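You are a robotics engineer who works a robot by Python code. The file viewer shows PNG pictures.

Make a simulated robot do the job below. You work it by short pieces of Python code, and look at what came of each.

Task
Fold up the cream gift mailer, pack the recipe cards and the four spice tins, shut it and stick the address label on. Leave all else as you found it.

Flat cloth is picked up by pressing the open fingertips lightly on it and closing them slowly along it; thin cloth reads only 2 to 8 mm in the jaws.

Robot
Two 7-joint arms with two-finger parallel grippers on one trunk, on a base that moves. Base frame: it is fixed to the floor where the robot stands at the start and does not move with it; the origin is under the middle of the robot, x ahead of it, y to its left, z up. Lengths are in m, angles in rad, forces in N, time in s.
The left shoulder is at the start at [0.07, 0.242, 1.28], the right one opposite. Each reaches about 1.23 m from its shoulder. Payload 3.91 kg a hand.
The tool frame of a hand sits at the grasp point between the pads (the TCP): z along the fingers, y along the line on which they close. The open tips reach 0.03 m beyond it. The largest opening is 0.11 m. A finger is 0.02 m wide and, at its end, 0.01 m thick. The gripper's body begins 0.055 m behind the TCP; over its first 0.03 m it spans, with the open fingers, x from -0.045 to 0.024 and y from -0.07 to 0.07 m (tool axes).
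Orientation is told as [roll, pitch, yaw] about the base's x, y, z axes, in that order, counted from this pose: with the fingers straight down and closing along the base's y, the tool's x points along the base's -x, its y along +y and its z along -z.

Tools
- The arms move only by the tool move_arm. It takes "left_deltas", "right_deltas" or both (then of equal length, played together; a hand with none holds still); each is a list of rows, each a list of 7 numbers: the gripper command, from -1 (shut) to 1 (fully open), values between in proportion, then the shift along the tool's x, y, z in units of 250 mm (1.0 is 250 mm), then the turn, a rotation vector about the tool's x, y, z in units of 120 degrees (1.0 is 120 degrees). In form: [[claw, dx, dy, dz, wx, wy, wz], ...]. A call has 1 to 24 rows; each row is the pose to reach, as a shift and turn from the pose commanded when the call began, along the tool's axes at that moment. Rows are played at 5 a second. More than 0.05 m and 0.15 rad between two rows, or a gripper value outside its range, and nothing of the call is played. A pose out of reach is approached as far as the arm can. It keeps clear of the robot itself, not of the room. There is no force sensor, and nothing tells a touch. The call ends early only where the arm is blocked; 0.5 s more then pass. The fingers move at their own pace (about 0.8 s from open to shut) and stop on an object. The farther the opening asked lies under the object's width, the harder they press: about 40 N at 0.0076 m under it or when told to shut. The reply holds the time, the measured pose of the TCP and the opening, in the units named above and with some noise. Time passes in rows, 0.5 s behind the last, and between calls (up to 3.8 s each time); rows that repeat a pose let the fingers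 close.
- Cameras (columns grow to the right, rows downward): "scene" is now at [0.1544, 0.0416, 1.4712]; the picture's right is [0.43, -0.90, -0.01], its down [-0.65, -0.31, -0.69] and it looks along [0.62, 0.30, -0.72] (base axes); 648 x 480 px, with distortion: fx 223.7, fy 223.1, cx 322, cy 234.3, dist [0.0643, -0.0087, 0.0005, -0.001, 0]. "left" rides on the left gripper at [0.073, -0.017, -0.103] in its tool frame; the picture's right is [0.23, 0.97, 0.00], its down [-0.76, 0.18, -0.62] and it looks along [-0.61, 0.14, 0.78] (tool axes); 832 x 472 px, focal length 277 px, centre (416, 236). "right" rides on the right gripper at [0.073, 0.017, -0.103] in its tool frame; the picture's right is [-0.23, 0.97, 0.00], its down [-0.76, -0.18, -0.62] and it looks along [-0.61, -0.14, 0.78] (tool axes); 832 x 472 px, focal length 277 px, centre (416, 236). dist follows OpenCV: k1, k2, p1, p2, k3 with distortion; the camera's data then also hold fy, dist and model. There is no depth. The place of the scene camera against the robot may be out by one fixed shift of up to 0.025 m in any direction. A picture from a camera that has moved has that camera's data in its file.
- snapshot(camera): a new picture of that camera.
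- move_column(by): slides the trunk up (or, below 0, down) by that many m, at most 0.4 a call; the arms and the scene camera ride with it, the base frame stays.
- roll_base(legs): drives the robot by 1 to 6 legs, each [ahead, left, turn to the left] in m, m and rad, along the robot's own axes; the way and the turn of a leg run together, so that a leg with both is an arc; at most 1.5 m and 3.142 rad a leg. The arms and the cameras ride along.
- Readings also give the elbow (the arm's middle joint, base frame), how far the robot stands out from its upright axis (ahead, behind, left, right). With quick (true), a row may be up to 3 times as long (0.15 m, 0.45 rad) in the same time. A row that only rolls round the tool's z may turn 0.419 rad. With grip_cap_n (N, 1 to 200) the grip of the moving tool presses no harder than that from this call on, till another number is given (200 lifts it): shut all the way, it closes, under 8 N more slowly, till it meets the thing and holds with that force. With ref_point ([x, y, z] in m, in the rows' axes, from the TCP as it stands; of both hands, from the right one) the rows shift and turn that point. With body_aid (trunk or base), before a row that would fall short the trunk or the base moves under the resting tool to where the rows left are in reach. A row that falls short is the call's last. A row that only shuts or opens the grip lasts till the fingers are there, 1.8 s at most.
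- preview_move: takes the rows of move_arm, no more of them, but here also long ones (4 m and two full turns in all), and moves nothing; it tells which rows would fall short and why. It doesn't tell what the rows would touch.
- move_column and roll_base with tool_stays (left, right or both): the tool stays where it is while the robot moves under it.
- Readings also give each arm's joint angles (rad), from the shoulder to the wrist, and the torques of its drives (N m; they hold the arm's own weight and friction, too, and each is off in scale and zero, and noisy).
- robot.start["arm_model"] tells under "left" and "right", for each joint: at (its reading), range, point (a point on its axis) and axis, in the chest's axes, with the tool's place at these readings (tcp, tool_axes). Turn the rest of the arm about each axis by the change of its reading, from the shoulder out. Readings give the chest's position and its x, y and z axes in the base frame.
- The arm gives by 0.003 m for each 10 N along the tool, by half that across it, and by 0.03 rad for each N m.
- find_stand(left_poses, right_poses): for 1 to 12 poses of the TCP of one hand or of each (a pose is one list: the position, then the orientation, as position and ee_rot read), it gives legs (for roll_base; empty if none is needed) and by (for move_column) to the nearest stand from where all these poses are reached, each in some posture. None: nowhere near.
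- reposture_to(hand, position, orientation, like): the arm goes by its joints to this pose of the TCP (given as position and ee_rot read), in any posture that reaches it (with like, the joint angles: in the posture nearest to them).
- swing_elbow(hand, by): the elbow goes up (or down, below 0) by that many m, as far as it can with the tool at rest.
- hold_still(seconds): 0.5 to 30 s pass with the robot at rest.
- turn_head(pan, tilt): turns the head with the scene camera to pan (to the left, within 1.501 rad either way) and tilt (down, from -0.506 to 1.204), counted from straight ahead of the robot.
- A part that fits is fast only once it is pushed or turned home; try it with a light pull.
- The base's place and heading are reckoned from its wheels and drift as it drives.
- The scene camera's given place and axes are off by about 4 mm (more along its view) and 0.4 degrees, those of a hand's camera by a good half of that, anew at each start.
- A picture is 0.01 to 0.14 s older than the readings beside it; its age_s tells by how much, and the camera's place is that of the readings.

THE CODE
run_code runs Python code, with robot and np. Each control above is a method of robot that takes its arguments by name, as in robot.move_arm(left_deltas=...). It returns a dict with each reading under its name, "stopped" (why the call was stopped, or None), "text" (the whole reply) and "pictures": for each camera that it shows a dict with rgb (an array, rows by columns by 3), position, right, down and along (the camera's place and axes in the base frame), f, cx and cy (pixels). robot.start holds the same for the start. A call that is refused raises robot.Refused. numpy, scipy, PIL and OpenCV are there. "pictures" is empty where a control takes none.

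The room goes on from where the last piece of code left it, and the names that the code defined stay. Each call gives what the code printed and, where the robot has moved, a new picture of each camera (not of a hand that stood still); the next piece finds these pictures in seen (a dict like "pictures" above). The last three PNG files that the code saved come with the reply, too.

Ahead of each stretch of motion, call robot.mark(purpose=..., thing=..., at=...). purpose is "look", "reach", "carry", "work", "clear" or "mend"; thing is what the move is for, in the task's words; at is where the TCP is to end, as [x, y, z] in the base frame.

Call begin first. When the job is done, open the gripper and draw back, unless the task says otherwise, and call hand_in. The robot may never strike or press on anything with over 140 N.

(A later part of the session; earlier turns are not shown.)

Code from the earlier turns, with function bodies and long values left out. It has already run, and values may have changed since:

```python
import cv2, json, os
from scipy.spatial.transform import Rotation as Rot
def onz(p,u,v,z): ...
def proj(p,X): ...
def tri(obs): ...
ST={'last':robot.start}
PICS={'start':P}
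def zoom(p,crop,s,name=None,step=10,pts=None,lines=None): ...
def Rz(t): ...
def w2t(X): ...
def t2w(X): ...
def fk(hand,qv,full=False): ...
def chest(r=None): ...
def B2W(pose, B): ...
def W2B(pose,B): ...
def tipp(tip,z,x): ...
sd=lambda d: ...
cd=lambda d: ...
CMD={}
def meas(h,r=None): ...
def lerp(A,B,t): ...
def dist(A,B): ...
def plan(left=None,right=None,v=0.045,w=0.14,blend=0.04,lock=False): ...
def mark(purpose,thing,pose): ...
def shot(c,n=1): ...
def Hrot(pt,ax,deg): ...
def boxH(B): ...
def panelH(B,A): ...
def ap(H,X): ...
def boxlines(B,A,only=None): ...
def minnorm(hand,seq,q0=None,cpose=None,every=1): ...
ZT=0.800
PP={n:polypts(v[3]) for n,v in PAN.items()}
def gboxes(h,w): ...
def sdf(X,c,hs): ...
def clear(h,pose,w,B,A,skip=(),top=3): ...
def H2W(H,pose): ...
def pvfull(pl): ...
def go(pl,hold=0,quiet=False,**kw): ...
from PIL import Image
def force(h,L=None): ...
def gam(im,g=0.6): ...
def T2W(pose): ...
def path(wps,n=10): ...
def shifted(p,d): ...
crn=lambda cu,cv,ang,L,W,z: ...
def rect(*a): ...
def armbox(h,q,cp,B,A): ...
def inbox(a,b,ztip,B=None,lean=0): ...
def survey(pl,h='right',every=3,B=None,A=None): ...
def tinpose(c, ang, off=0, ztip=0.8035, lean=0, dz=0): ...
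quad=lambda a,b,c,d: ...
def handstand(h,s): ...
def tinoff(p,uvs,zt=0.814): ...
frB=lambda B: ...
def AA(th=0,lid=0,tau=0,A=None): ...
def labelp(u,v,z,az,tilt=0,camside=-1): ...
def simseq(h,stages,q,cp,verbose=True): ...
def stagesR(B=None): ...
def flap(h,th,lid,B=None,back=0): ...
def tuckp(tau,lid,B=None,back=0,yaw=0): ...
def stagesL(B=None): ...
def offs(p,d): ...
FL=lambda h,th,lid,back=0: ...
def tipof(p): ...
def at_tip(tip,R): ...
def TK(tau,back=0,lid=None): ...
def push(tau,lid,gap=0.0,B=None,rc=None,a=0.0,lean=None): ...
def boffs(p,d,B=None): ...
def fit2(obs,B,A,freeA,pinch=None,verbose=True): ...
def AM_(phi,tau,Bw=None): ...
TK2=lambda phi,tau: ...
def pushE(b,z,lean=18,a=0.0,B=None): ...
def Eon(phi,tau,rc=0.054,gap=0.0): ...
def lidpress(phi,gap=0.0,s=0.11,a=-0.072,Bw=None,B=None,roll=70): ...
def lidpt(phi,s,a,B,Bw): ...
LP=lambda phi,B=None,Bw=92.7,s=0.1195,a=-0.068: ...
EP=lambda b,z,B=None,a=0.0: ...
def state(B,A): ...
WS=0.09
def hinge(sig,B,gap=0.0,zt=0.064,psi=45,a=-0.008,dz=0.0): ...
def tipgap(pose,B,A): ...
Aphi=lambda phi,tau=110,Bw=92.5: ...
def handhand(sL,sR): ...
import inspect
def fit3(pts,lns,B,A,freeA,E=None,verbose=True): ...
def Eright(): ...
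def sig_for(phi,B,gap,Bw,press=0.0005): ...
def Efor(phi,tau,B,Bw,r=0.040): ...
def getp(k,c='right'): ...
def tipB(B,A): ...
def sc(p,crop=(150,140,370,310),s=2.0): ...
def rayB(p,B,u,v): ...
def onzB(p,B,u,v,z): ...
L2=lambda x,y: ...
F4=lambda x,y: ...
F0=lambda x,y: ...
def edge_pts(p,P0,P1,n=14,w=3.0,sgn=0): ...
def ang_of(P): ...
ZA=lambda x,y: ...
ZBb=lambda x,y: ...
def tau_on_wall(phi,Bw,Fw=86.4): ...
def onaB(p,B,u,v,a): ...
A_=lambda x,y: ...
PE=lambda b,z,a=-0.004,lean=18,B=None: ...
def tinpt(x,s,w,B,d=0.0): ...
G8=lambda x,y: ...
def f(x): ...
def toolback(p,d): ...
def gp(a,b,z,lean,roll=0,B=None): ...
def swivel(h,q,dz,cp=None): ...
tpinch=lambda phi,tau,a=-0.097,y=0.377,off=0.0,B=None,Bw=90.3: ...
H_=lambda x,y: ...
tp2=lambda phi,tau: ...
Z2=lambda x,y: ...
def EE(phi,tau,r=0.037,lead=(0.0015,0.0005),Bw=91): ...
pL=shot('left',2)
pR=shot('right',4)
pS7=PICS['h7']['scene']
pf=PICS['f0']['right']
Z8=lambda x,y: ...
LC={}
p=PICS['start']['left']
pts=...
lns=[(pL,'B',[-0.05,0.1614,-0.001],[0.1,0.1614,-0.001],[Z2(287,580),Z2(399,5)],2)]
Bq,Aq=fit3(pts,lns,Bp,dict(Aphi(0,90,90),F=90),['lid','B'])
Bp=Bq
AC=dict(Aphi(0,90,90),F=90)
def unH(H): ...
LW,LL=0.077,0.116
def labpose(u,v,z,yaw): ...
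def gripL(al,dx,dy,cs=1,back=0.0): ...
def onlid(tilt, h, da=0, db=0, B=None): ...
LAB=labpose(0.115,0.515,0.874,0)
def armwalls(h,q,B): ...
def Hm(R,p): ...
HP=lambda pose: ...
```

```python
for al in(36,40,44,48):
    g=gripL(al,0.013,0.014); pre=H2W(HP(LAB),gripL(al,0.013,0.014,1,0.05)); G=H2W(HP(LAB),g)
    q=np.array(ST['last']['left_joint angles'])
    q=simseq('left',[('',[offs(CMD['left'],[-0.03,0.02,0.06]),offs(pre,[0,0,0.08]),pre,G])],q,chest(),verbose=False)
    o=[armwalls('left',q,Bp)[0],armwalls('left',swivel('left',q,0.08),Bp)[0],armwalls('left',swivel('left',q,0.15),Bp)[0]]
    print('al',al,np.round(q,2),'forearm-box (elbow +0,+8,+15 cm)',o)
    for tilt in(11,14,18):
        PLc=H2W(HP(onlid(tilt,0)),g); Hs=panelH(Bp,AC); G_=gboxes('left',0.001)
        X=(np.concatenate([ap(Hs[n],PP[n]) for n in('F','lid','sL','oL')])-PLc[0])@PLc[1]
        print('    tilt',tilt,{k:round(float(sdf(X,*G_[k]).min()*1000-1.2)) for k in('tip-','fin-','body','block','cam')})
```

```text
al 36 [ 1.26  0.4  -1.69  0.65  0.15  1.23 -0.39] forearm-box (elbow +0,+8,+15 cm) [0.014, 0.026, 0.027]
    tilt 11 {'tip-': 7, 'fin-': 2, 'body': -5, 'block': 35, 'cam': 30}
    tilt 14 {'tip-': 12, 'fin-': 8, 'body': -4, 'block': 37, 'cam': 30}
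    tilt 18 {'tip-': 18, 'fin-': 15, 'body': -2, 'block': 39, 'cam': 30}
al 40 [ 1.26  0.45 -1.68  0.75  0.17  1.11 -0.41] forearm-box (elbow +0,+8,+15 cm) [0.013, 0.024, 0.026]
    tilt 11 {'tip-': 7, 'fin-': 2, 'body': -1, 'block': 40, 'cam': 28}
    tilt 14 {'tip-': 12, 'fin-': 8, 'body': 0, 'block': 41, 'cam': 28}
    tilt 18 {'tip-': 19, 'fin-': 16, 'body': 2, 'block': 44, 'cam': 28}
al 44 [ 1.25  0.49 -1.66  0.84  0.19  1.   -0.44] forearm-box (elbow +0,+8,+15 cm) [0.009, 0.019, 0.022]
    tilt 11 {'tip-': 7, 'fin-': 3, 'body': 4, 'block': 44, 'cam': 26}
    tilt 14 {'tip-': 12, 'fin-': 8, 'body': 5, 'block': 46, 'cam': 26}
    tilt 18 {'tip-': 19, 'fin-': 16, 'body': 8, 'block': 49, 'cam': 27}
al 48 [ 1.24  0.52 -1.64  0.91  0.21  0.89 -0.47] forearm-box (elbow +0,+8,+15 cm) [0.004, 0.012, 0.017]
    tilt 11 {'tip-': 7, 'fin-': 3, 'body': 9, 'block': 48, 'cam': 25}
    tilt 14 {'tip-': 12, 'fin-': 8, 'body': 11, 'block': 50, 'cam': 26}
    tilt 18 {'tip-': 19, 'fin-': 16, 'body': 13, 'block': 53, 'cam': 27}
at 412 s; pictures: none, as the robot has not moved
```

```python
def moveB(pose,B0,B1): return B2W(W2B(pose,B0),B1)
for tgt in((0.205,0.160,10),(0.215,0.150,8),(0.225,0.150,6)):
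  B1=(*tgt,0,0,0); L1=moveB(CMD['left'],Bp,B1); R1=moveB(CMD['right'],Bp,B1)
  for al in(50,55):
    g=gripL(al,0.013,0.014); pre=H2W(HP(LAB),gripL(al,0.013,0.014,1,0.05)); G=H2W(HP(LAB),g); PLc=H2W(HP(onlid(12,0,B=B1)),g)
    q=np.array(ST['last']['left_joint angles'])
    q=simseq('left',[('',[L1,offs(L1,[-0.03,0.02,0.06]),offs(pre,[0,0,0.06]),pre,G])],q,chest(),verbose=False)
    print(tgt,al,np.round(q,2),'forearm-box',armwalls('left',q,B1),clear('left',G,0.01,B1,AC,top=2))
    q=simseq('left',[('   place',[offs(G,[0,-0.03,0.09]),offs(PLc,[0,0,0.07]),PLc])],q,chest())
    Hs=panelH(B1,AC); G_=gboxes('left',0.001); X=(np.concatenate([ap(Hs[n],PP[n]) for n in('F','lid','sL','oL')])-PLc[0])@PLc[1]
    print('      ',{k:round(float(sdf(X,*G_[k]).min()*1000-1.2)) for k in('tip-','fin-','body','block','cam')})
```

```text
(0.205, 0.16, 10) 50 [ 1.24  0.54 -1.64  0.95  0.24  0.84 -0.49] forearm-box (0.055, 0.037) [(12, 'table', 'body'), (90, 'oL', 'wrist')]
   place [ 1.04  1.24 -1.53  2.07  0.35  0.23 -0.64] err 0.000 margin J4 0.38 min|q6| 0.19 [-0.06 -0.52  1.11]
       {'tip-': 9, 'fin-': 5, 'body': 12, 'block': 51, 'cam': 26}
(0.205, 0.16, 10) 55 [ 1.22  0.57 -1.6   1.03  0.27  0.72 -0.53] forearm-box (0.045, 0.03) [(12, 'table', 'body'), (71, 'oL', 'wrist')]
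   place [ 0.84  1.24 -1.31  2.11  0.37  0.11 -0.7 ] err 0.000 margin J4 0.34 min|q6| 0.07 [-0.05 -0.54  1.08]
       {'tip-': 9, 'fin-': 5, 'body': 19, 'block': 55, 'cam': 30}
(0.215, 0.15, 8) 50 [ 1.24  0.54 -1.65  0.95  0.24  0.84 -0.49] forearm-box (0.066, 0.037) [(12, 'table', 'body'), (103, 'oL', 'wrist')]
   place [ 1.09  1.25 -1.59  2.08  0.34  0.25 -0.64] err 0.000 margin J4 0.37 min|q6| 0.22 [-0.06 -0.52  1.11]
       {'tip-': 9, 'fin-': 5, 'body': 12, 'block': 51, 'cam': 26}
(0.215, 0.15, 8) 55 [ 1.22  0.57 -1.61  1.03  0.28  0.72 -0.54] forearm-box (0.057, 0.03) [(12, 'table', 'body'), (84, 'oL', 'wrist')]
   place [ 0.9   1.25 -1.38  2.12  0.39  0.14 -0.71] err 0.000 margin J4 0.33 min|q6| 0.10 [-0.05 -0.54  1.09]
       {'tip-': 9, 'fin-': 5, 'body': 19, 'block': 55, 'cam': 30}
(0.225, 0.15, 6) 50 [ 1.24  0.54 -1.65  0.95  0.25  0.84 -0.49] forearm-box (0.078, 0.037) [(12, 'table', 'body'), (109, 'oL', 'wrist')]
   place [ 1.13  1.24 -1.64  2.07  0.31  0.28 -0.61] err 0.000 margin J4 0.37 min|q6| 0.24 [-0.06 -0.52  1.12]
       {'tip-': 9, 'fin-': 5, 'body': 12, 'block': 51, 'cam': 26}
(0.225, 0.15, 6) 55 [ 1.22  0.57 -1.61  1.03  0.28  0.72 -0.54] forearm-box (0.069, 0.03) [(12, 'table', 'body'), (92, 'oL', 'wrist')]
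   place [ 0.97  1.25 -1.46  2.12  0.37  0.16 -0.7 ] err 0.000 margin J4 0.33 min|q6| 0.13 [-0.06 -0.53  1.1 ]
       {'tip-': 9, 'fin-': 5, 'body': 19, 'block': 55, 'cam': 30}
at 412 s; pictures: none, as the robot has not moved
```

```python
B1=(0.205,0.165,9.0,0,0,0); AL=50
def Bmix(t): return tuple(np.array(Bp)*(1-t)+np.array(B1)*t)
R0_=boffs(CMD['right'],[0,0.0015,0],Bp)
slide={'left':[(*moveB(CMD['left'],Bp,Bmix(t)),WS) for t in(0.15,0.5,0.85,1.0)],'right':[(*moveB(R0_,Bp,Bmix(t)),0.0) for t in(0.15,0.5,0.85,1.0)]}
print(pvfull(slide))
mark('carry','mailer',slide['right'][-1])
r=go(slide); print(force('left'),force('right'))
ps=shot('scene',3); pL=shot('left',2); pR=shot('right',4); PICS['j0']=dict(scene=ps,left=pL,right=pR)
zoom(pL,(200,0,700,330),2.2,'/tmp/a.png',lines=boxlines(B1,AC,['lid','B']))
zoom(pR,(170,60,760,340),2.1,'/tmp/b.png',lines=boxlines(B1,AC,['F']))
```

```text
every row is in reach
left tcp(table) [0.1757 0.2107 0.9042] err mm [-1.4  2.1  0.4] deg [0.9 0.5 0.7] grip 0.0909 q [ 1.55  0.78 -1.86  1.56 -0.73  1.26 -1.3 ] tau [46.93, 2.17, 22.79, 7.48, 2.15, 2.13, -0.31] elbow [-0.04 -0.25  1.19]
right tcp(table) [0.2177 0.0664 0.8873] err mm [-1.6 -3.8 -2.1] deg [-0.3 -0.2 -0. ] grip 0.0 q [ 1.85 -0.03 -2.09  1.83 -1.7   1.19 -0.88] tau [48.8, 10.6, 13.31, -7.26, -1.48, 1.55, -0.28] elbow [0.59 0.24 1.34]
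clock 413.4 chest z 1.2082
[-3.8 10.1 -0.3] [ 0.  -9.5 -1.3]
at 413 s; pictures: scene, right, left, a.png, b.png
```

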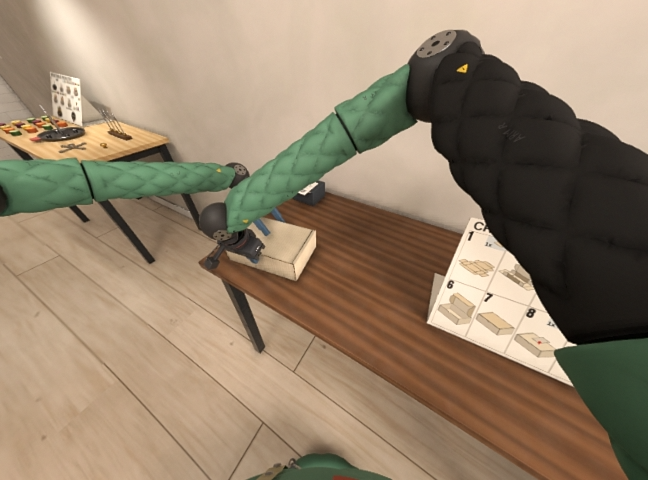

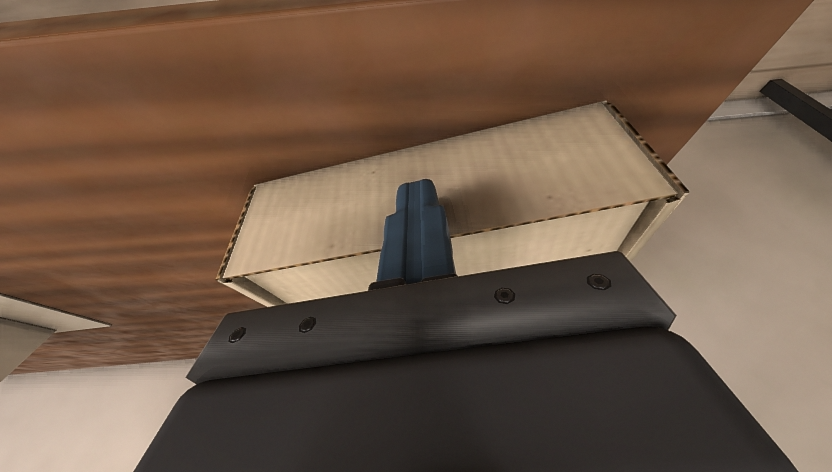

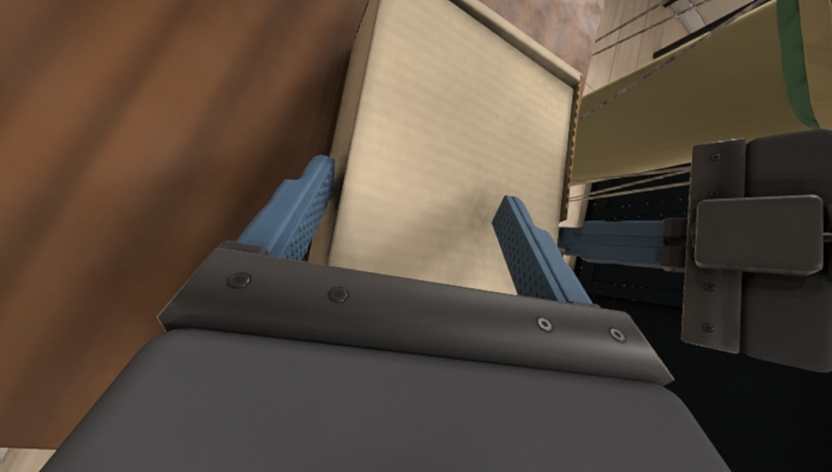

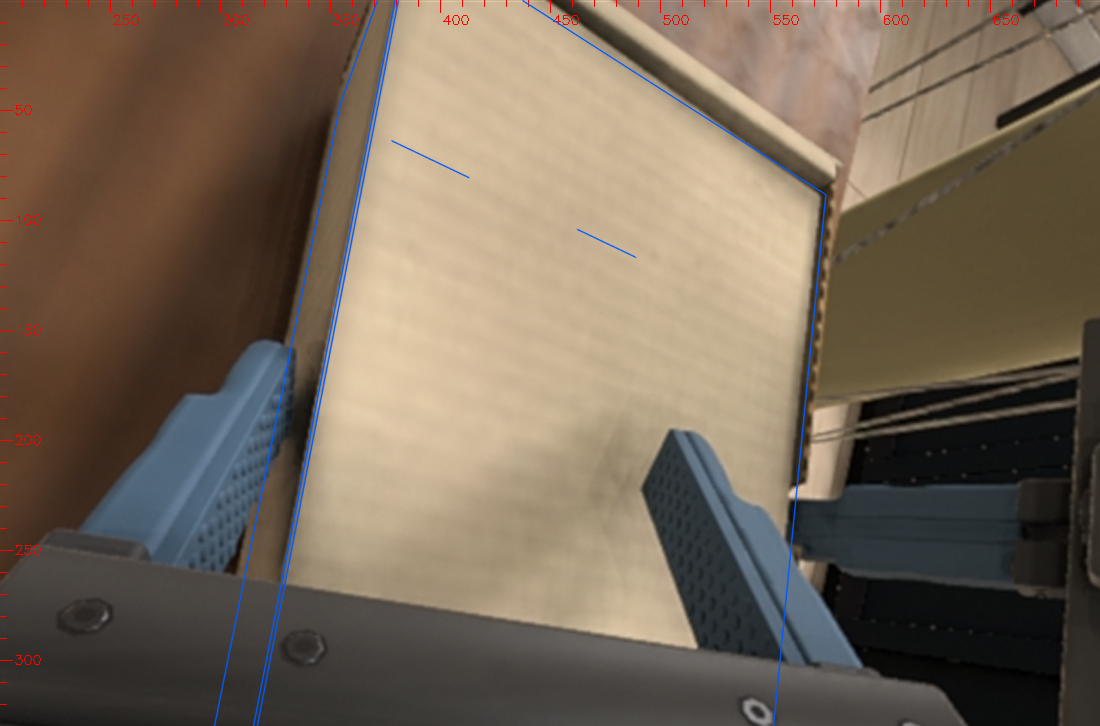

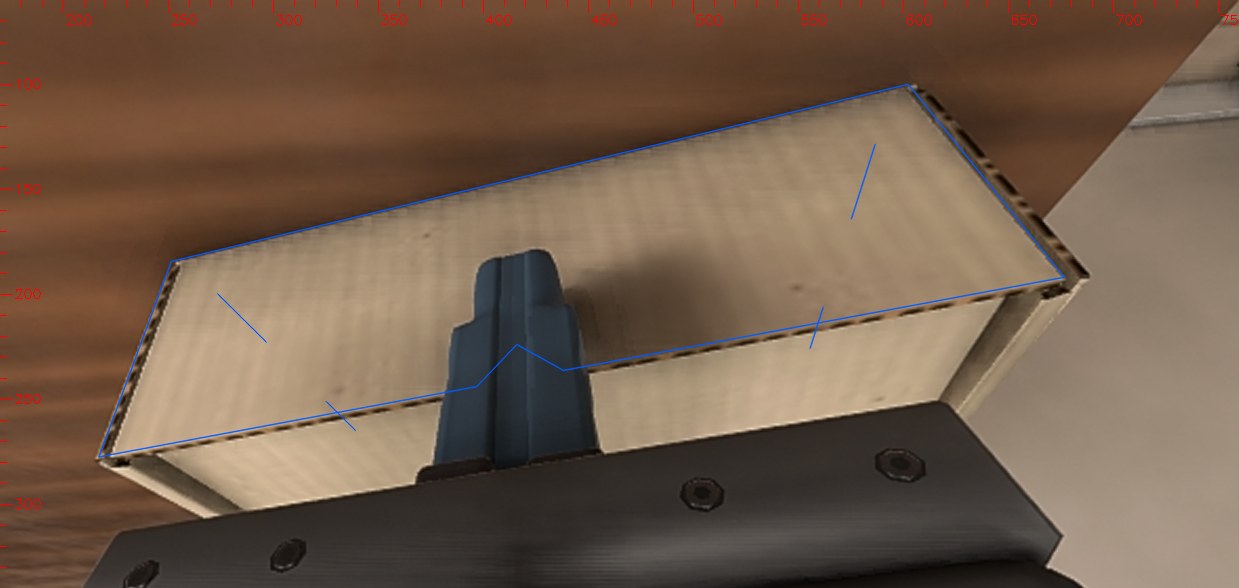

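```python
Bp=B1; AL=50
gL_=gripL(AL,0.013,0.014); PRE_=H2W(HP(LAB),gripL(AL,0.013,0.014,1,0.055))
def dispclear(h,pose,w):
    G=gboxes(h,w); o=[]
    for g,(c_,hs) in G.items():
        P_=np.array([[i,j,k] for i in(-1,0,1) for j in(-1,0,1) for k in np.linspace(-1,1,5)])*hs+c_; X=w2t(P_@pose[1].T+pose[0])
        o.append((round(float(min(sdf(X,np.array([0.113,0.546,0.8355]),np.array([0.060,0.056,0.0355])).min(),sdf(X,np.array([0.113,0.487,0.871]),np.array([0.052,0.005,0.002])).min())*1000)),g))
    return min(o)
l1=boffs(CMD['left'],[-0.002,0.008,0.004],Bp); l2=boffs(toolback(CMD['left'],0.03),[0,0.022,0.025],Bp)
l3=at_tip(t2w([0.095,0.345,0.935]),lerp(l2,PRE_,0.62)[1]); l4=at_tip(t2w([0.046,0.415,0.885]),lerp(l2,PRE_,0.97)[1])
SB=gp(0.075,0.030,0.150,5)
plL=plan(left=[(*l1,WS),(*l2,WS),(*l3,0.055),(*l4,0.032),(*PRE_,0.03)],blend=0.04)['left']
plR=plan(right=[(*PE(-0.094,0.066,a=0),0.0),(*PE(-0.097,0.112,a=0.008,lean=16),0.0),(*gp(0.06,-0.04,0.148,9),0.03),(*SB,0.04)],blend=0.03,v=0.032)['right']
plL=[(*l1,WS)]+plL[0:] if dist(CMD['left'],plL[0][:2])[0]>0.014 else plL
plR=[(*PE(-0.088,0.063,a=0),0.0)]+plR
plR+=[plR[-1]]*(len(plL)-len(plR)); pl={'left':plL,'right':plR}
q=np.array(ST['last']['left_joint angles']); prev=CMD['left']
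for l_,r_ in zip(plL,plR):
    q=minnorm('left',path([prev,l_[:2]],3),q,every=0)[-1]; prev=l_[:2]
    print(np.round(w2t(tipof(l_)),3),round(l_[2],3),clear('left',l_[:2],l_[2],Bp,AC,top=2),dispclear('left',l_[:2],l_[2]),armwalls('left',q,Bp),'|',clear('right',r_[:2],r_[2],Bp,AC,top=1),handhand(l_,r_))
print(pvfull(pl))
```

```text
[0.196 0.213 0.888] 0.09 [(8, 'B', 'tip-'), (13, 'lid', 'tip+')] (203, 'body') (0.101, 0.183) | [(5, 'F', 'tip+')] 0.088
[0.188 0.219 0.902] 0.09 [(15, 'B', 'tip-'), (16, 'lid', 'tip-')] (201, 'fin-') (0.117, 0.197) | [(10, 'F', 'tip+')] 0.099
[0.171 0.237 0.924] 0.087 [(37, 'B', 'tip-'), (40, 'lid', 'tip-')] (189, 'fin-') (0.138, 0.21) | [(24, 'F', 'tip-')] 0.121
[0.161 0.251 0.929] 0.083 [(49, 'B', 'tip-'), (51, 'lid', 'tip-')] (180, 'fin-') (0.139, 0.201) | [(39, 'F', 'tip+')] 0.126
[0.152 0.264 0.931] 0.079 [(58, 'B', 'tip-'), (60, 'lid', 'tip-')] (171, 'fin-') (0.138, 0.191) | [(50, 'lid', 'tip-')] 0.128
[0.143 0.277 0.932] 0.075 [(62, 'B', 'tip+'), (64, 'lid', 'tip+')] (163, 'fin-') (0.137, 0.18) | [(62, 'lid', 'tip+')] 0.129
[0.134 0.29  0.933] 0.071 [(66, 'oL', 'block'), (68, 'B', 'tip+')] (155, 'fin-') (0.136, 0.171) | [(66, 'lid', 'tip+')] 0.126
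[0.125 0.304 0.933] 0.067 [(68, 'oL', 'block'), (70, 'B', 'block')] (147, 'fin-') (0.137, 0.163) | [(67, 'lid', 'tip+')] 0.122
[0.116 0.317 0.934] 0.063 [(70, 'oL', 'block'), (72, 'B', 'block')] (138, 'tip-') (0.137, 0.155) | [(68, 'iR', 'tip-')] 0.132
[0.106 0.331 0.932] 0.059 [(72, 'oL', 'block'), (74, 'B', 'block')] (128, 'tip-') (0.136, 0.147) | [(68, 'iR', 'tip-')] 0.151
[0.096 0.345 0.929] 0.055 [(74, 'oL', 'block'), (76, 'B', 'block')] (118, 'tip-') (0.134, 0.138) | [(68, 'iR', 'tip-')] 0.17
[0.086 0.359 0.924] 0.05 [(69, 'table', 'body'), (76, 'oL', 'block')] (106, 'tip-') (0.132, 0.127) | [(68, 'iR', 'tip-')] 0.19
[0.076 0.373 0.916] 0.046 [(57, 'table', 'body'), (79, 'oL', 'block')] (94, 'tip-') (0.128, 0.115) | [(68, 'iR', 'tip-')] 0.21
[0.066 0.387 0.906] 0.041 [(44, 'table', 'body'), (84, 'oL', 'block')] (83, 'tip-') (0.123, 0.103) | [(68, 'iR', 'tip-')] 0.224
[0.057 0.402 0.895] 0.036 [(32, 'table', 'body'), (90, 'oL', 'block')] (72, 'tip-') (0.117, 0.09) | [(68, 'iR', 'tip-')] 0.235
[0.05  0.418 0.883] 0.032 [(20, 'table', 'body'), (94, 'oL', 'block')] (60, 'tip-') (0.107, 0.075) | [(68, 'iR', 'tip-')] 0.245
[0.054 0.429 0.874] 0.03 [(12, 'table', 'body'), (93, 'oL', 'block')] (50, 'tip-') (0.096, 0.061) | [(68, 'iR', 'tip-')] 0.246
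every row is in reach
at 413 s; pictures: scene
```

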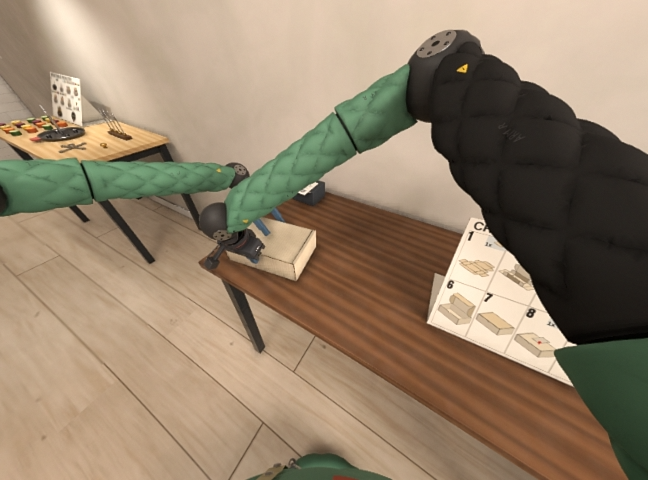

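```python
mark('reach','address label',PRE_)
r=go({h:s[:13] for h,s in pl.items()})
pL=shot('left',6); pR=shot('right',4); ps=shot('scene',4); PICS['j1']=dict(left=pL,right=pR,scene=ps)
cs_=[t2w([u_,v_,0.874]) for u_,v_ in((0.0765,0.457),(0.1535,0.457),(0.1535,0.573),(0.0765,0.573))]
uv=proj(pL,np.array(cs_)); print(np.round(uv)); x0,y0=(uv.min(0)-60).astype(int); x1,y1=(uv.max(0)+60).astype(int); x0=max(x0,0); y0=max(y0,0); print(x0,y0)
zoom(dict(pL,rgb=gam(pL['rgb'],0.9)),(x0,y0,x1,y1),4.5,'/tmp/a.png',lines=[(cs_[i],cs_[(i+1)%4]) for i in range(4)])
zoom(pR,(200,0,832,320),2,'/tmp/b.png',lines=boxlines(Bp,AC,['F','lid']))
```

```text
left tcp(table) [0.0494 0.356  0.9168] err mm [-1.6 -1.  -0.6] deg [-0.2 -0.1  0. ] grip 0.0457 q [ 1.33  0.7  -1.69  1.1   0.05  1.1  -0.67] tau [52.6, 5.77, 24.09, 4.24, 1.82, 0.58, -0.3] elbow [-0.02 -0.22  1.1 ]
right tcp(table) [0.2746 0.2038 0.9796] err mm [-0.2  0.1 -1.3] deg [ 0.2 -0.1  0.5] grip 0.0403 q [ 1.88  0.27 -1.99  1.8  -1.44  1.21 -1.33] tau [48.78, 2.67, 17.73, -3.87, 0.0, 0.03, -0.34] elbow [0.73 0.31 1.36]
clock 416.6 chest z 1.2065
[[ 335.   37.]
 [ 372.   95.]
 [ 363.  -64.]
 [ 317. -216.]]
257 0
at 417 s; pictures: scene, right, left, a.png, b.png
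```

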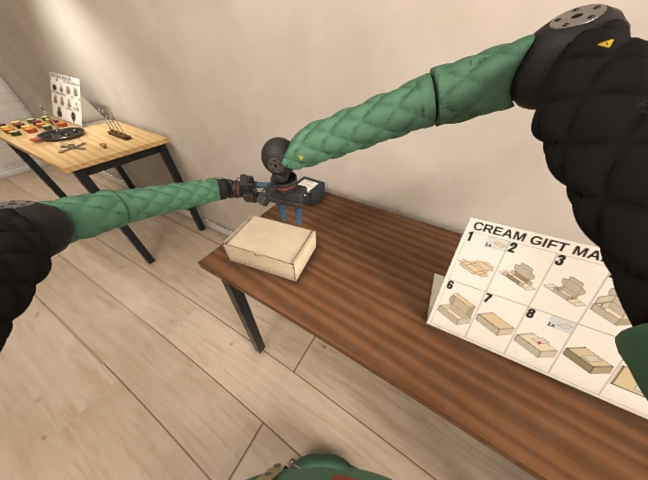

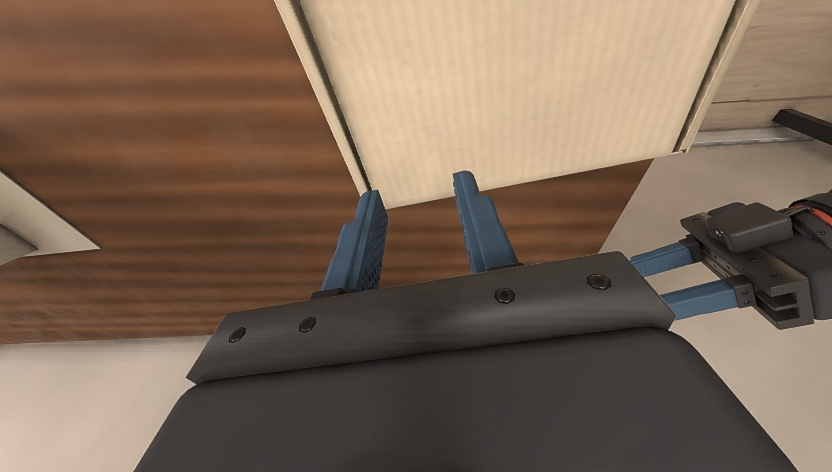

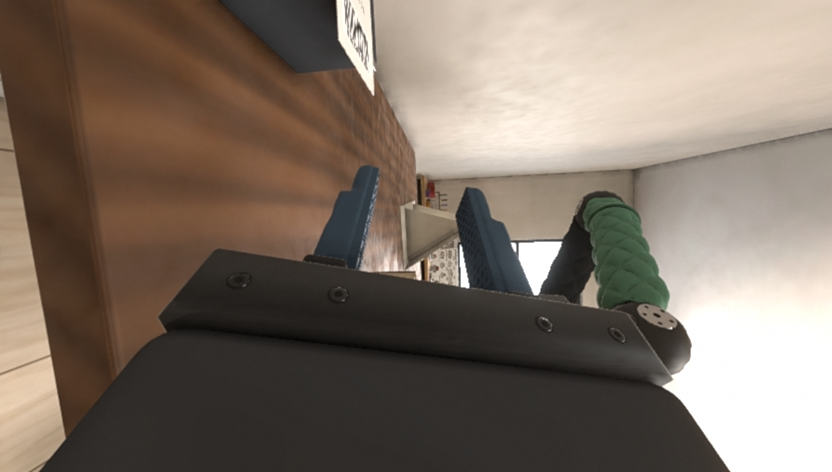

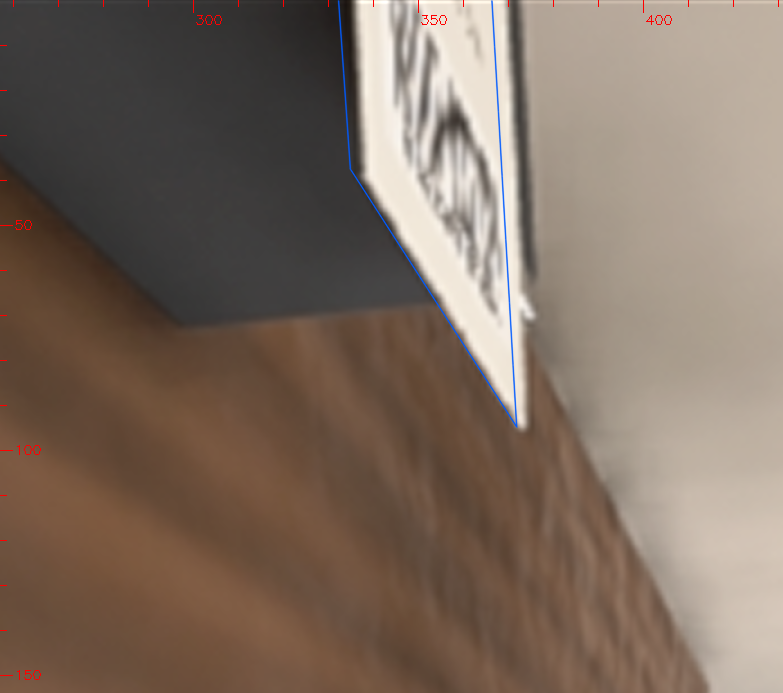

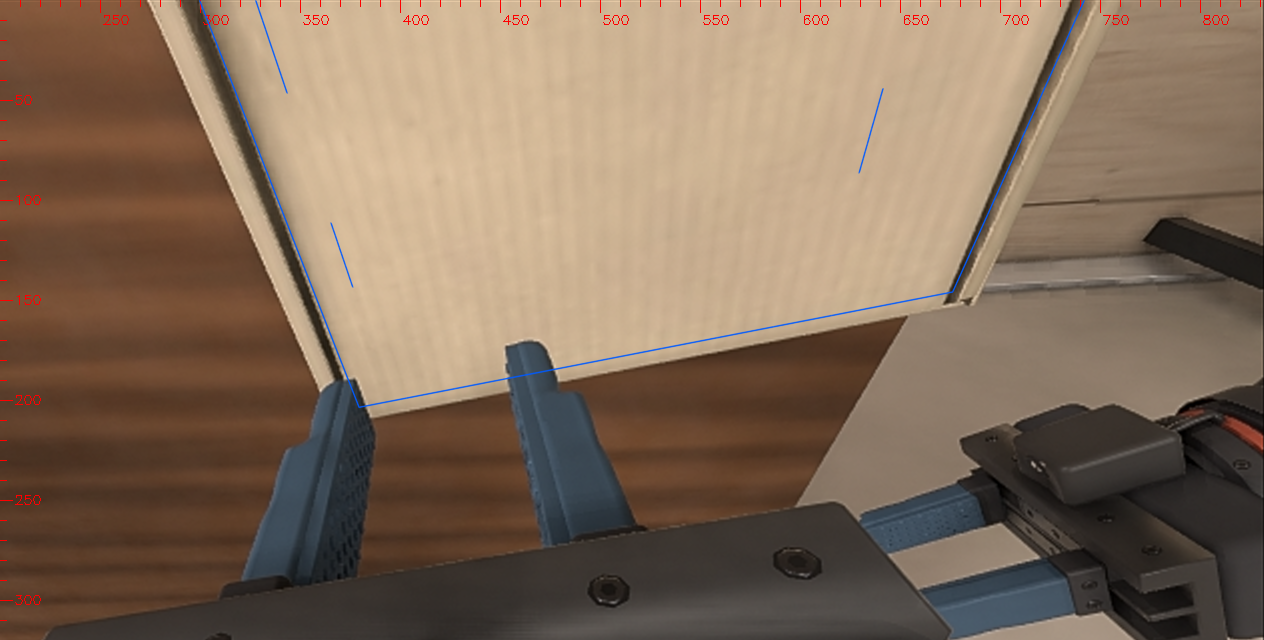

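```python
print(len(pl['left']))
for r in pl['left'][12:]:
    print(np.round(w2t(r[0]),4), r[2])
```

```text
17
[0.051  0.357  0.9174] 0.04581894554985173
[0.0425 0.3691 0.9066] 0.04116163670761721
[0.0347 0.3816 0.8953] 0.03649590062447368
[0.0295 0.3957 0.8826] 0.03182417412974593
[0.0349 0.4059 0.874 ] 0.03
at 417 s; pictures: none, as the robot has not moved
```

```python
mark('reach','address label',H2W(HP(LAB),gL_))
go({'left':pl['left'][13:]})
PICS['j2']={'left':shot('left',3),'scene':shot('scene',3)}
p=PICS['j2']['left']
def labcorners(L):
    return [L[0]+L[1]@np.array([sx*LW/2,sy*LL/2,0]) for sx,sy in((-1,-1),(1,-1),(1,1),(-1,1))]
C=labcorners(LAB)
print([np.round(proj(p,c),1) for c in C])
zoom(p,(0,0,832,472),1.5,'a.png',step=20,pts=C)
print(force('left'))
```

```text
left tcp(table) [0.0329 0.4056 0.8728] err mm [-2.  -0.3 -1.2] deg [0.  0.1 0.2] grip 0.0298 q [ 1.25  0.66 -1.65  1.06  0.25  0.85 -0.5 ] tau [53.45, 8.76, 23.07, 5.17, 1.47, 0.73, -0.36] elbow [-0.01 -0.21  1.07]
right tcp(table) [0.2747 0.2039 0.9795] err mm [-0.1  0.1 -1.4] deg [ 0.2 -0.1  0.5] grip 0.0403 q [ 1.88  0.27 -1.99  1.8  -1.44  1.21 -1.33] tau [49.31, 1.63, 18.24, -3.26, 0.02, -0.05, -0.48] elbow [0.73 0.31 1.36]
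clock 418.3 chest z 1.2065
[array([417.2, 163.8]), array([402.1, 200.2]), array([420.2,  91.8]), array([440.1,  20.1])]
[-0.2  0.7  1.3]
at 418 s; pictures: scene, left, a.png
```

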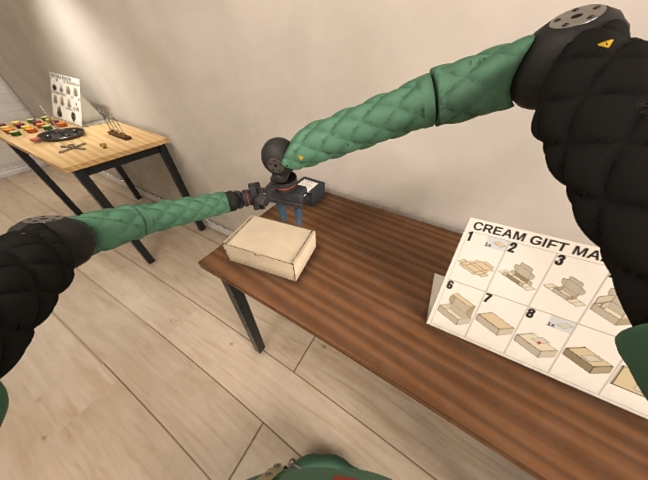

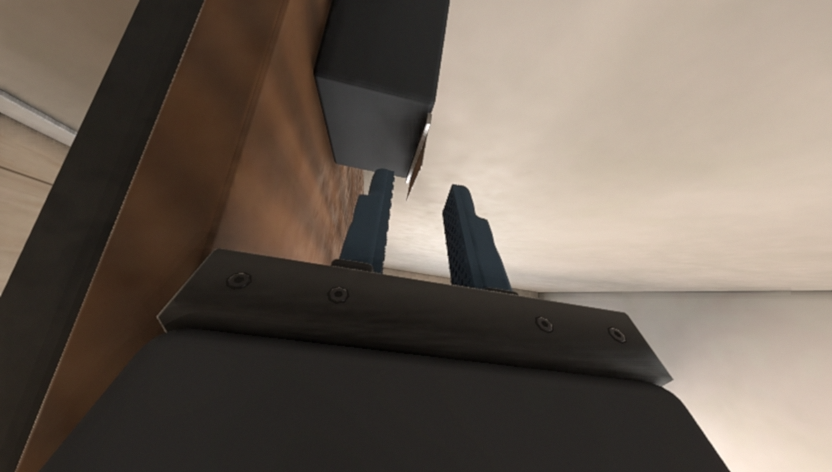

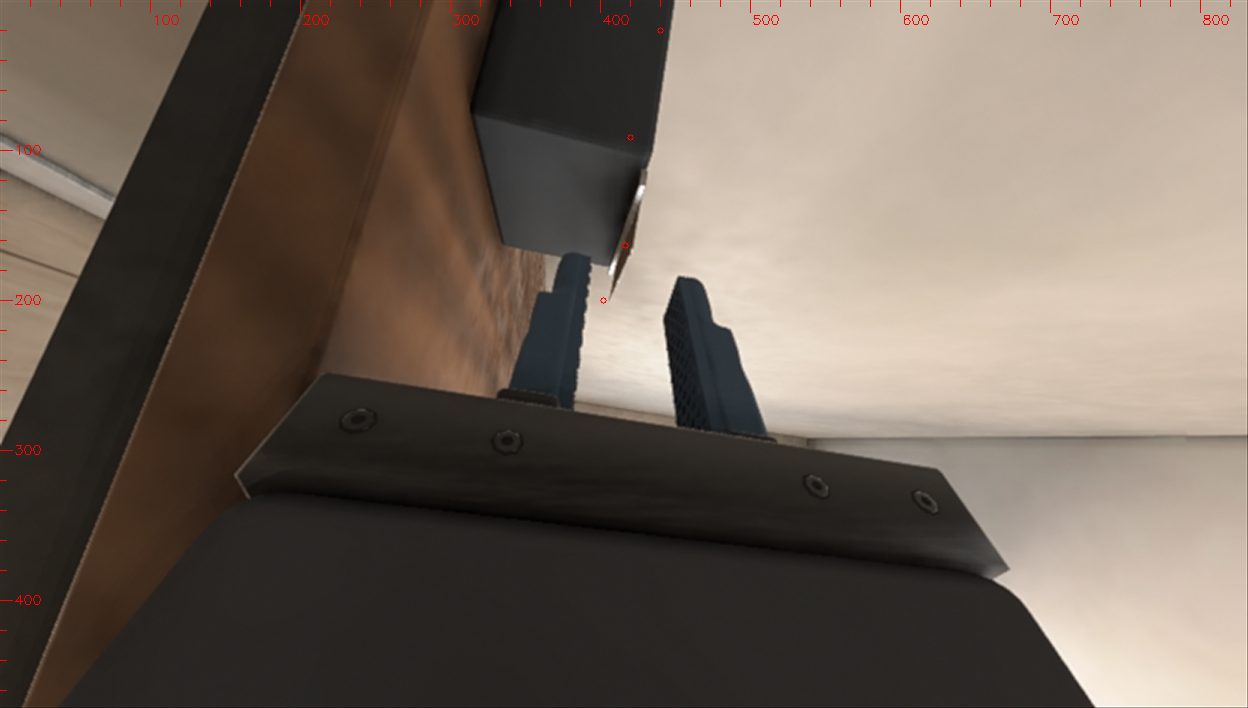

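```python
p=PICS['j2']['left']
q=dict(p); q['rgb']=gam(p['rgb'],0.7) if True else p['rgb']
zoom(q,(370,85,490,225),7,'a.png',step=10,pts=C)
p1=PICS['j1']['left']
zoom(p1,(290,0,430,130),7,'b.png',step=10,pts=C)
print(w2t(p['position']),w2t(p1['position']))
```

```text
[-0.0888  0.3739  0.8557] [-0.0768  0.3654  0.9285]
at 418 s; pictures: a.png, b.png
```

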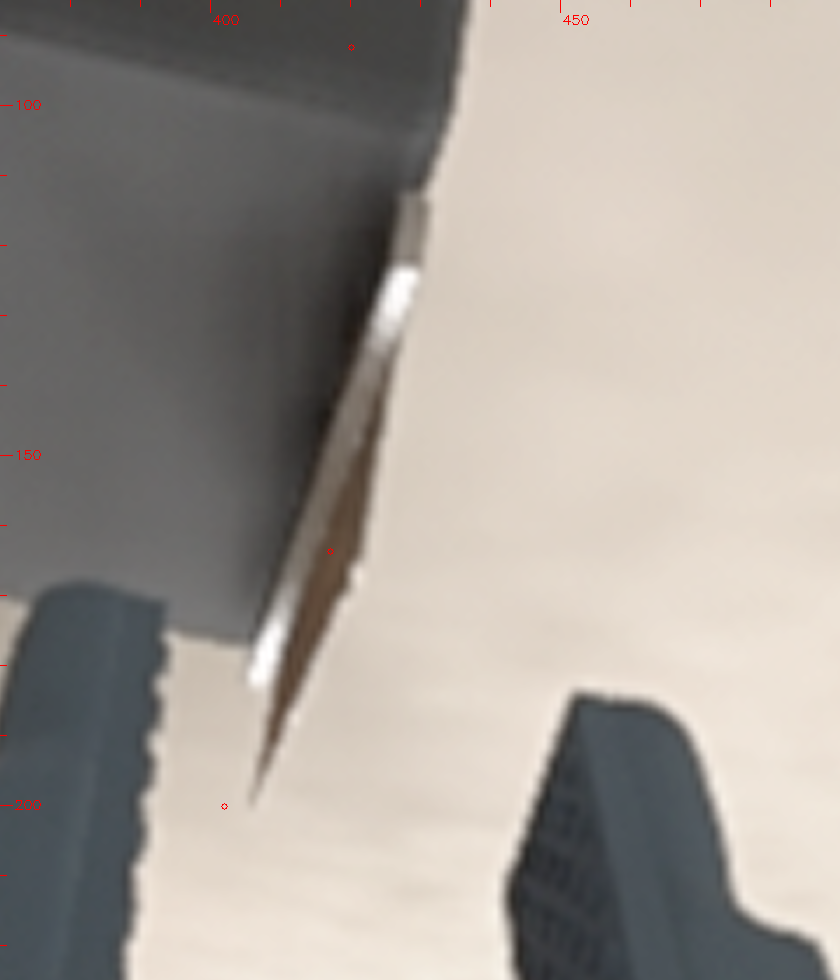

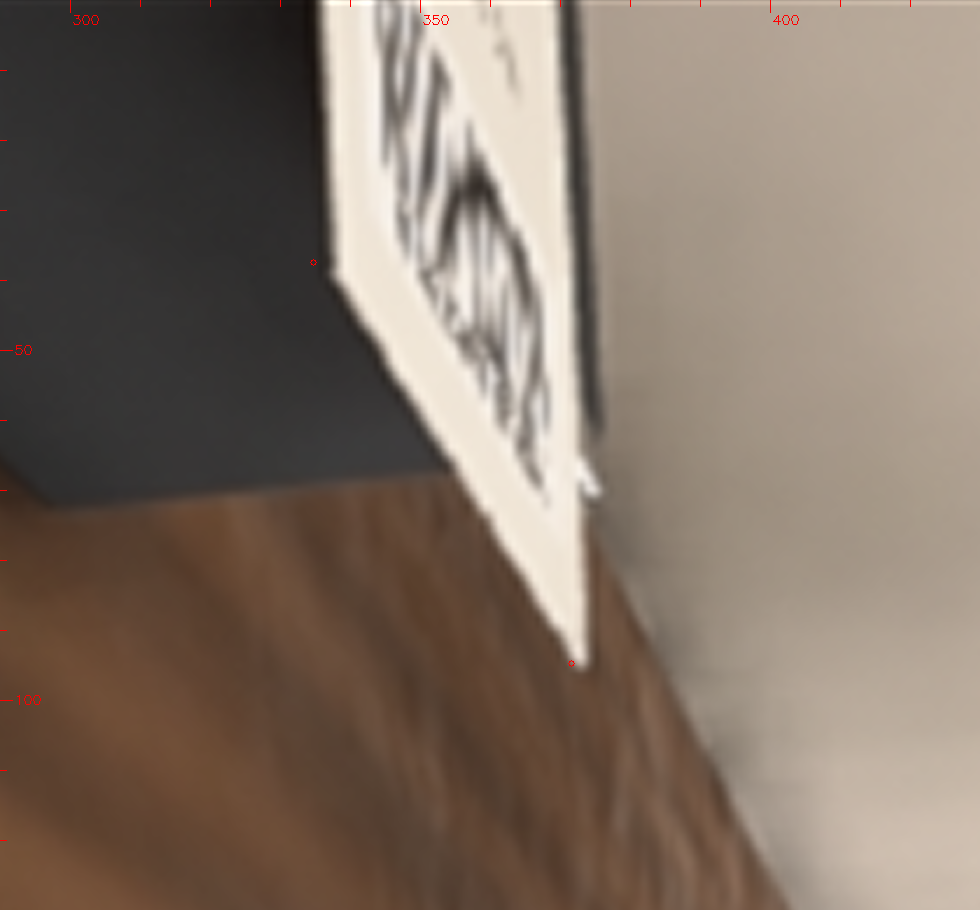

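```python
FL,e1=tri([(p1,337.3,39),(p,421.5,167)]); FR,e2=tri([(p1,373.5,96),(p,405.7,200.5)])
print(np.round(w2t(FL),4),e1,np.round(w2t(FR),4),e2,np.linalg.norm(FL-FR))
# finger tips in this picture
m=meas('left')
for y in(-0.015,0.015):
    for x in(-0.01,0.01):
        print(x,y,np.round(proj(p,m[0]+m[1]@np.array([x,y,0.03])),1))
s=PICS['j2']['scene']
zoom(s,(420,210,648,420),5,'a.png',step=0)
zoom(s,(210,150,340,290),7,'b.png',step=10)
print(list(PICS.keys()))
```

```text
[0.0727 0.4537 0.8766] [0.00013971420884440998, 0.00013971420884454272] [0.1481 0.4547 0.8767] [0.0008440386209208327, 0.000844038620920918] 0.07536625025426881
-0.01 -0.015 [385.1 201.4]
0.01 -0.015 [391.5 168.7]
-0.01 0.015 [437.1 211.7]
0.01 0.015 [447.6 181. ]
['start', 'mid', 'front', 's2', 'pre', 'baseL', 'baseR', 'r1', 'l1', 'lockL', 'lockR', 'lockS', 'upS', 'upL', 'upR', 'preS', 'preR', 'preL', 'k0S', 'k0R', 'k1R', 'k2R', 'k3R', 'k4R', 'k5R', 'k6R', 'k7R', 'k8R', 'k9R', 'f0', 'f1', 'f2', 'f3', 'f4', 'f5', 'f6', 'f7', 'g0', 'g1', 'g2', 'g3', 'g4', 'g5', 'g6', 'g7', 'g8', 'h0', 'h1', 'h2', 'h3', 'h4', 'h5', 'h6', 'h7', 'i0', 'i1', 'i2', 'i3', 'i4', 'i5', 'i6', 'i7', 'i8', 'i9', 'j0', 'j1', 'j2']
at 418 s; pictures: a.png, b.png
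```

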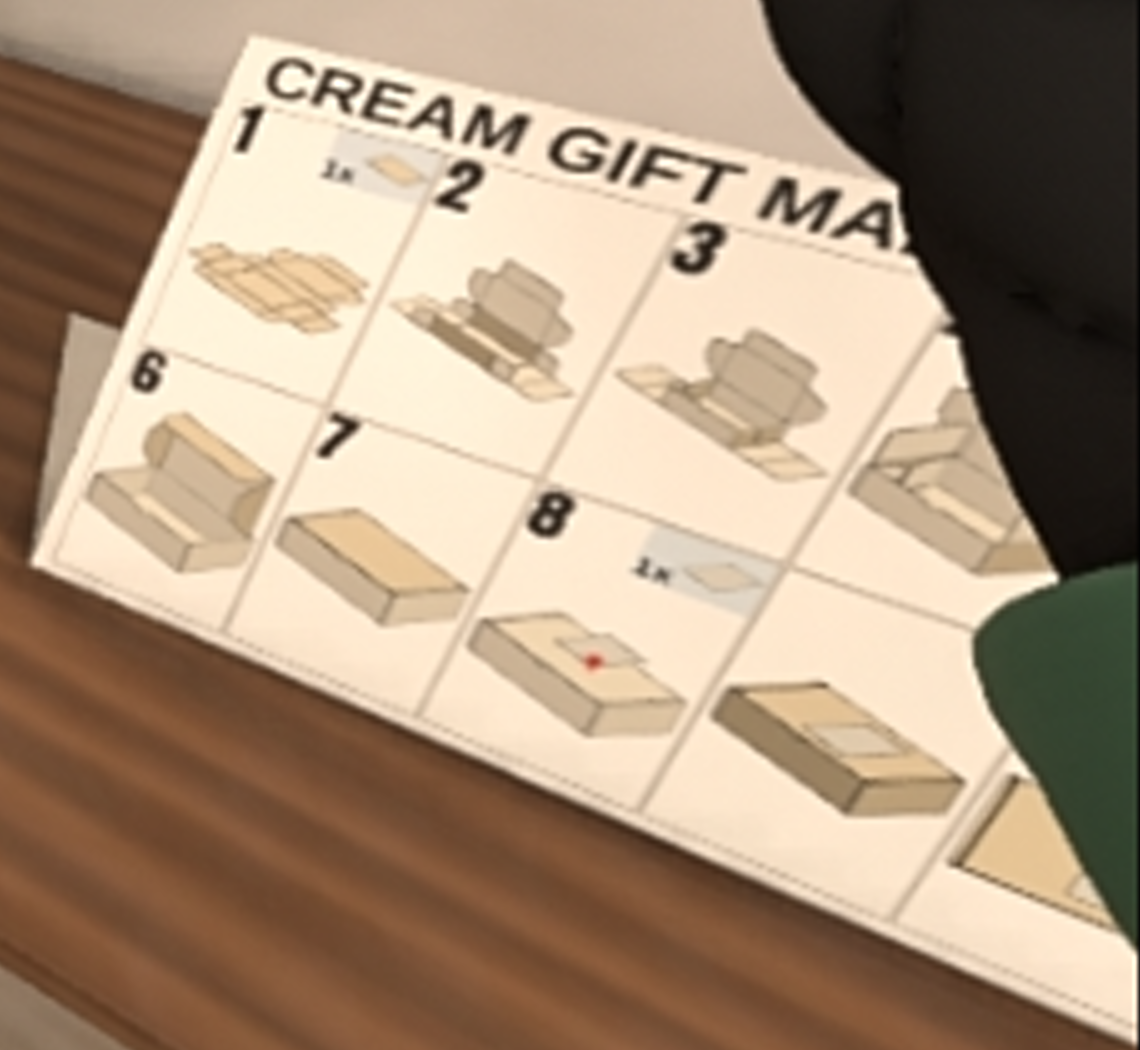

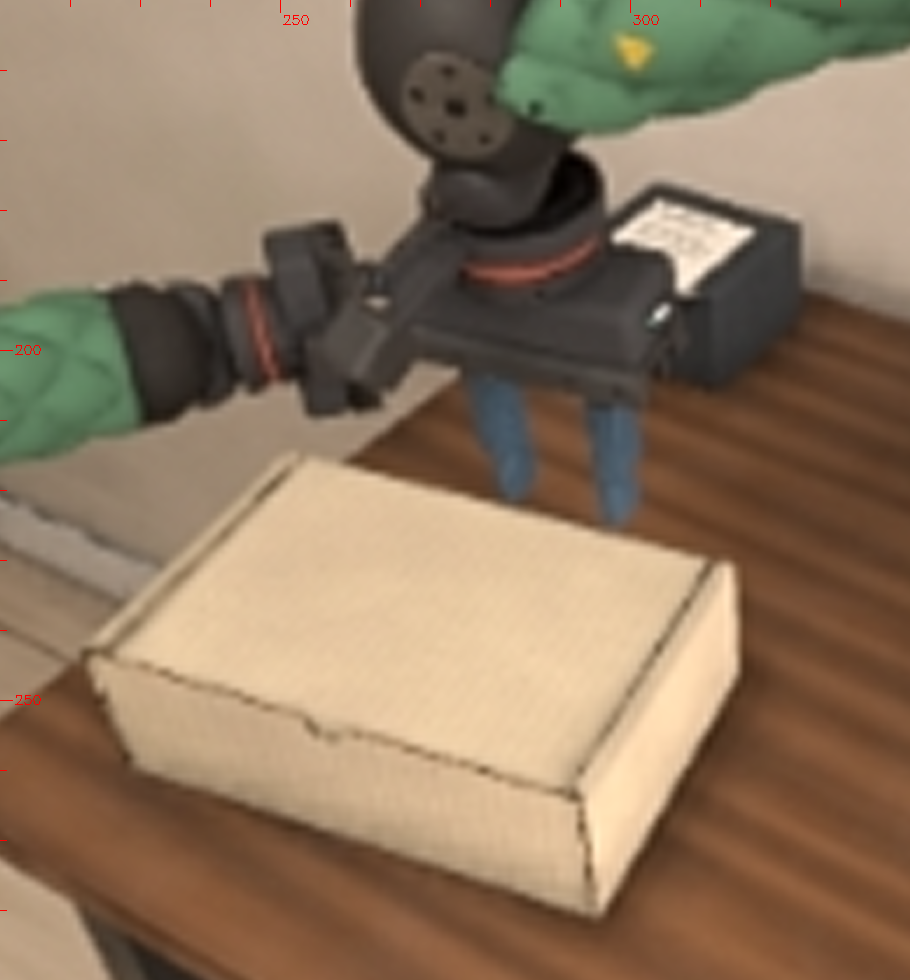

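```python
def allpics():
    for k,v in PICS.items():
        if isinstance(v,dict) and 'rgb' in v: yield k,v
        elif isinstance(v,dict):
            for c,pp_ in v.items():
                if isinstance(pp_,dict) and 'rgb' in pp_: yield k+'/'+c,pp_
# point on the sheet about panel 10
Xs=t2w([1.09,0.215,0.87]); Xs2=t2w([1.0,0.215,0.87]); Xs3=t2w([1.09,0.25,0.93])
res=[]
for k,pp_ in allpics():
    uv=proj(pp_,Xs); uv2=proj(pp_,Xs2); uv3=proj(pp_,Xs3)
    H_,W_=pp_['rgb'].shape[:2]
    if 0<uv[0]<W_ and 0<uv[1]<H_:
        a_=uv2-uv; b_=uv3-uv
        res.append((round(abs(a_[0]*b_[1]-a_[1]*b_[0])),k,np.round(uv)))
res.sort(key=lambda x:-x[0]); print(res[:15])
```

```text
[(2538, 'f3/scene', array([645., 382.])), (2537, 'f1/scene', array([643., 383.])), (2529, 'f4/scene', array([644., 382.])), (2524, 'f7/scene', array([644., 383.])), (2518, 'f6/scene', array([643., 383.])), (2509, 'f5/scene', array([643., 383.])), (2507, 'g1/scene', array([642., 384.])), (2507, 'j1/scene', array([642., 384.])), (2506, 'g2/scene', array([642., 384.])), (2506, 'j2/scene', array([642., 384.])), (2502, 'j0/scene', array([642., 384.])), (2500, 'g0/scene', array([642., 384.])), (2497, 'g3/scene', array([642., 384.])), (2488, 'f2/scene', array([642., 382.])), (2477, 'i1/scene', array([641., 384.]))]
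at 418 s; pictures: none, as the robot has not moved
```

```python
r2=[r for r in res if not(r[1].endswith('scene') and r[2][0]>625)]
print(r2[:20])
ims=[]
for _,k,uv in r2[:6]:
    pp_=dict(allpics())[k]
    x0=int(uv[0])-110;y0=int(uv[1])-80
    im=zoom(pp_,(x0,y0,x0+160,y0+120),4,None,step=0)
    cv2.putText(im,k,(5,20),0,0.7,(255,0,0),2); ims.append(im)
while len(ims)<6: ims.append(np.zeros_like(ims[0]))
Image.fromarray(np.vstack([np.hstack(ims[:2]),np.hstack(ims[2:4]),np.hstack(ims[4:])])).save('a.png')
```

```text
[(1175, 'k0R', array([481., 303.])), (1084, 'f0/scene', array([547., 415.])), (1058, 'k0S', array([544., 414.])), (502, 's2/scene', array([590., 245.])), (440, 'front/scene', array([518., 238.])), (440, 'lockS', array([573., 254.])), (364, 'mid/right', array([410., 436.])), (359, 'start/right', array([624., 427.])), (352, 'upS', array([550., 275.])), (352, 'preS', array([549., 275.])), (130, 'f4/left', array([371.,   9.])), (127, 'f5/left', array([371.,  25.])), (124, 'h2/left', array([363.,  13.])), (105, 'start/left', array([300., 456.])), (93, 'i0/left', array([416.,  77.])), (87, 'h1/left', array([401.,  65.])), (80, 'mid/left', array([ 75., 436.])), (77, 'mid/scene', array([363., 158.])), (54, 'j2/left', array([362., 329.])), (37, 'start/scene', array([383., 133.]))]
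at 418 s; pictures: a.png
```

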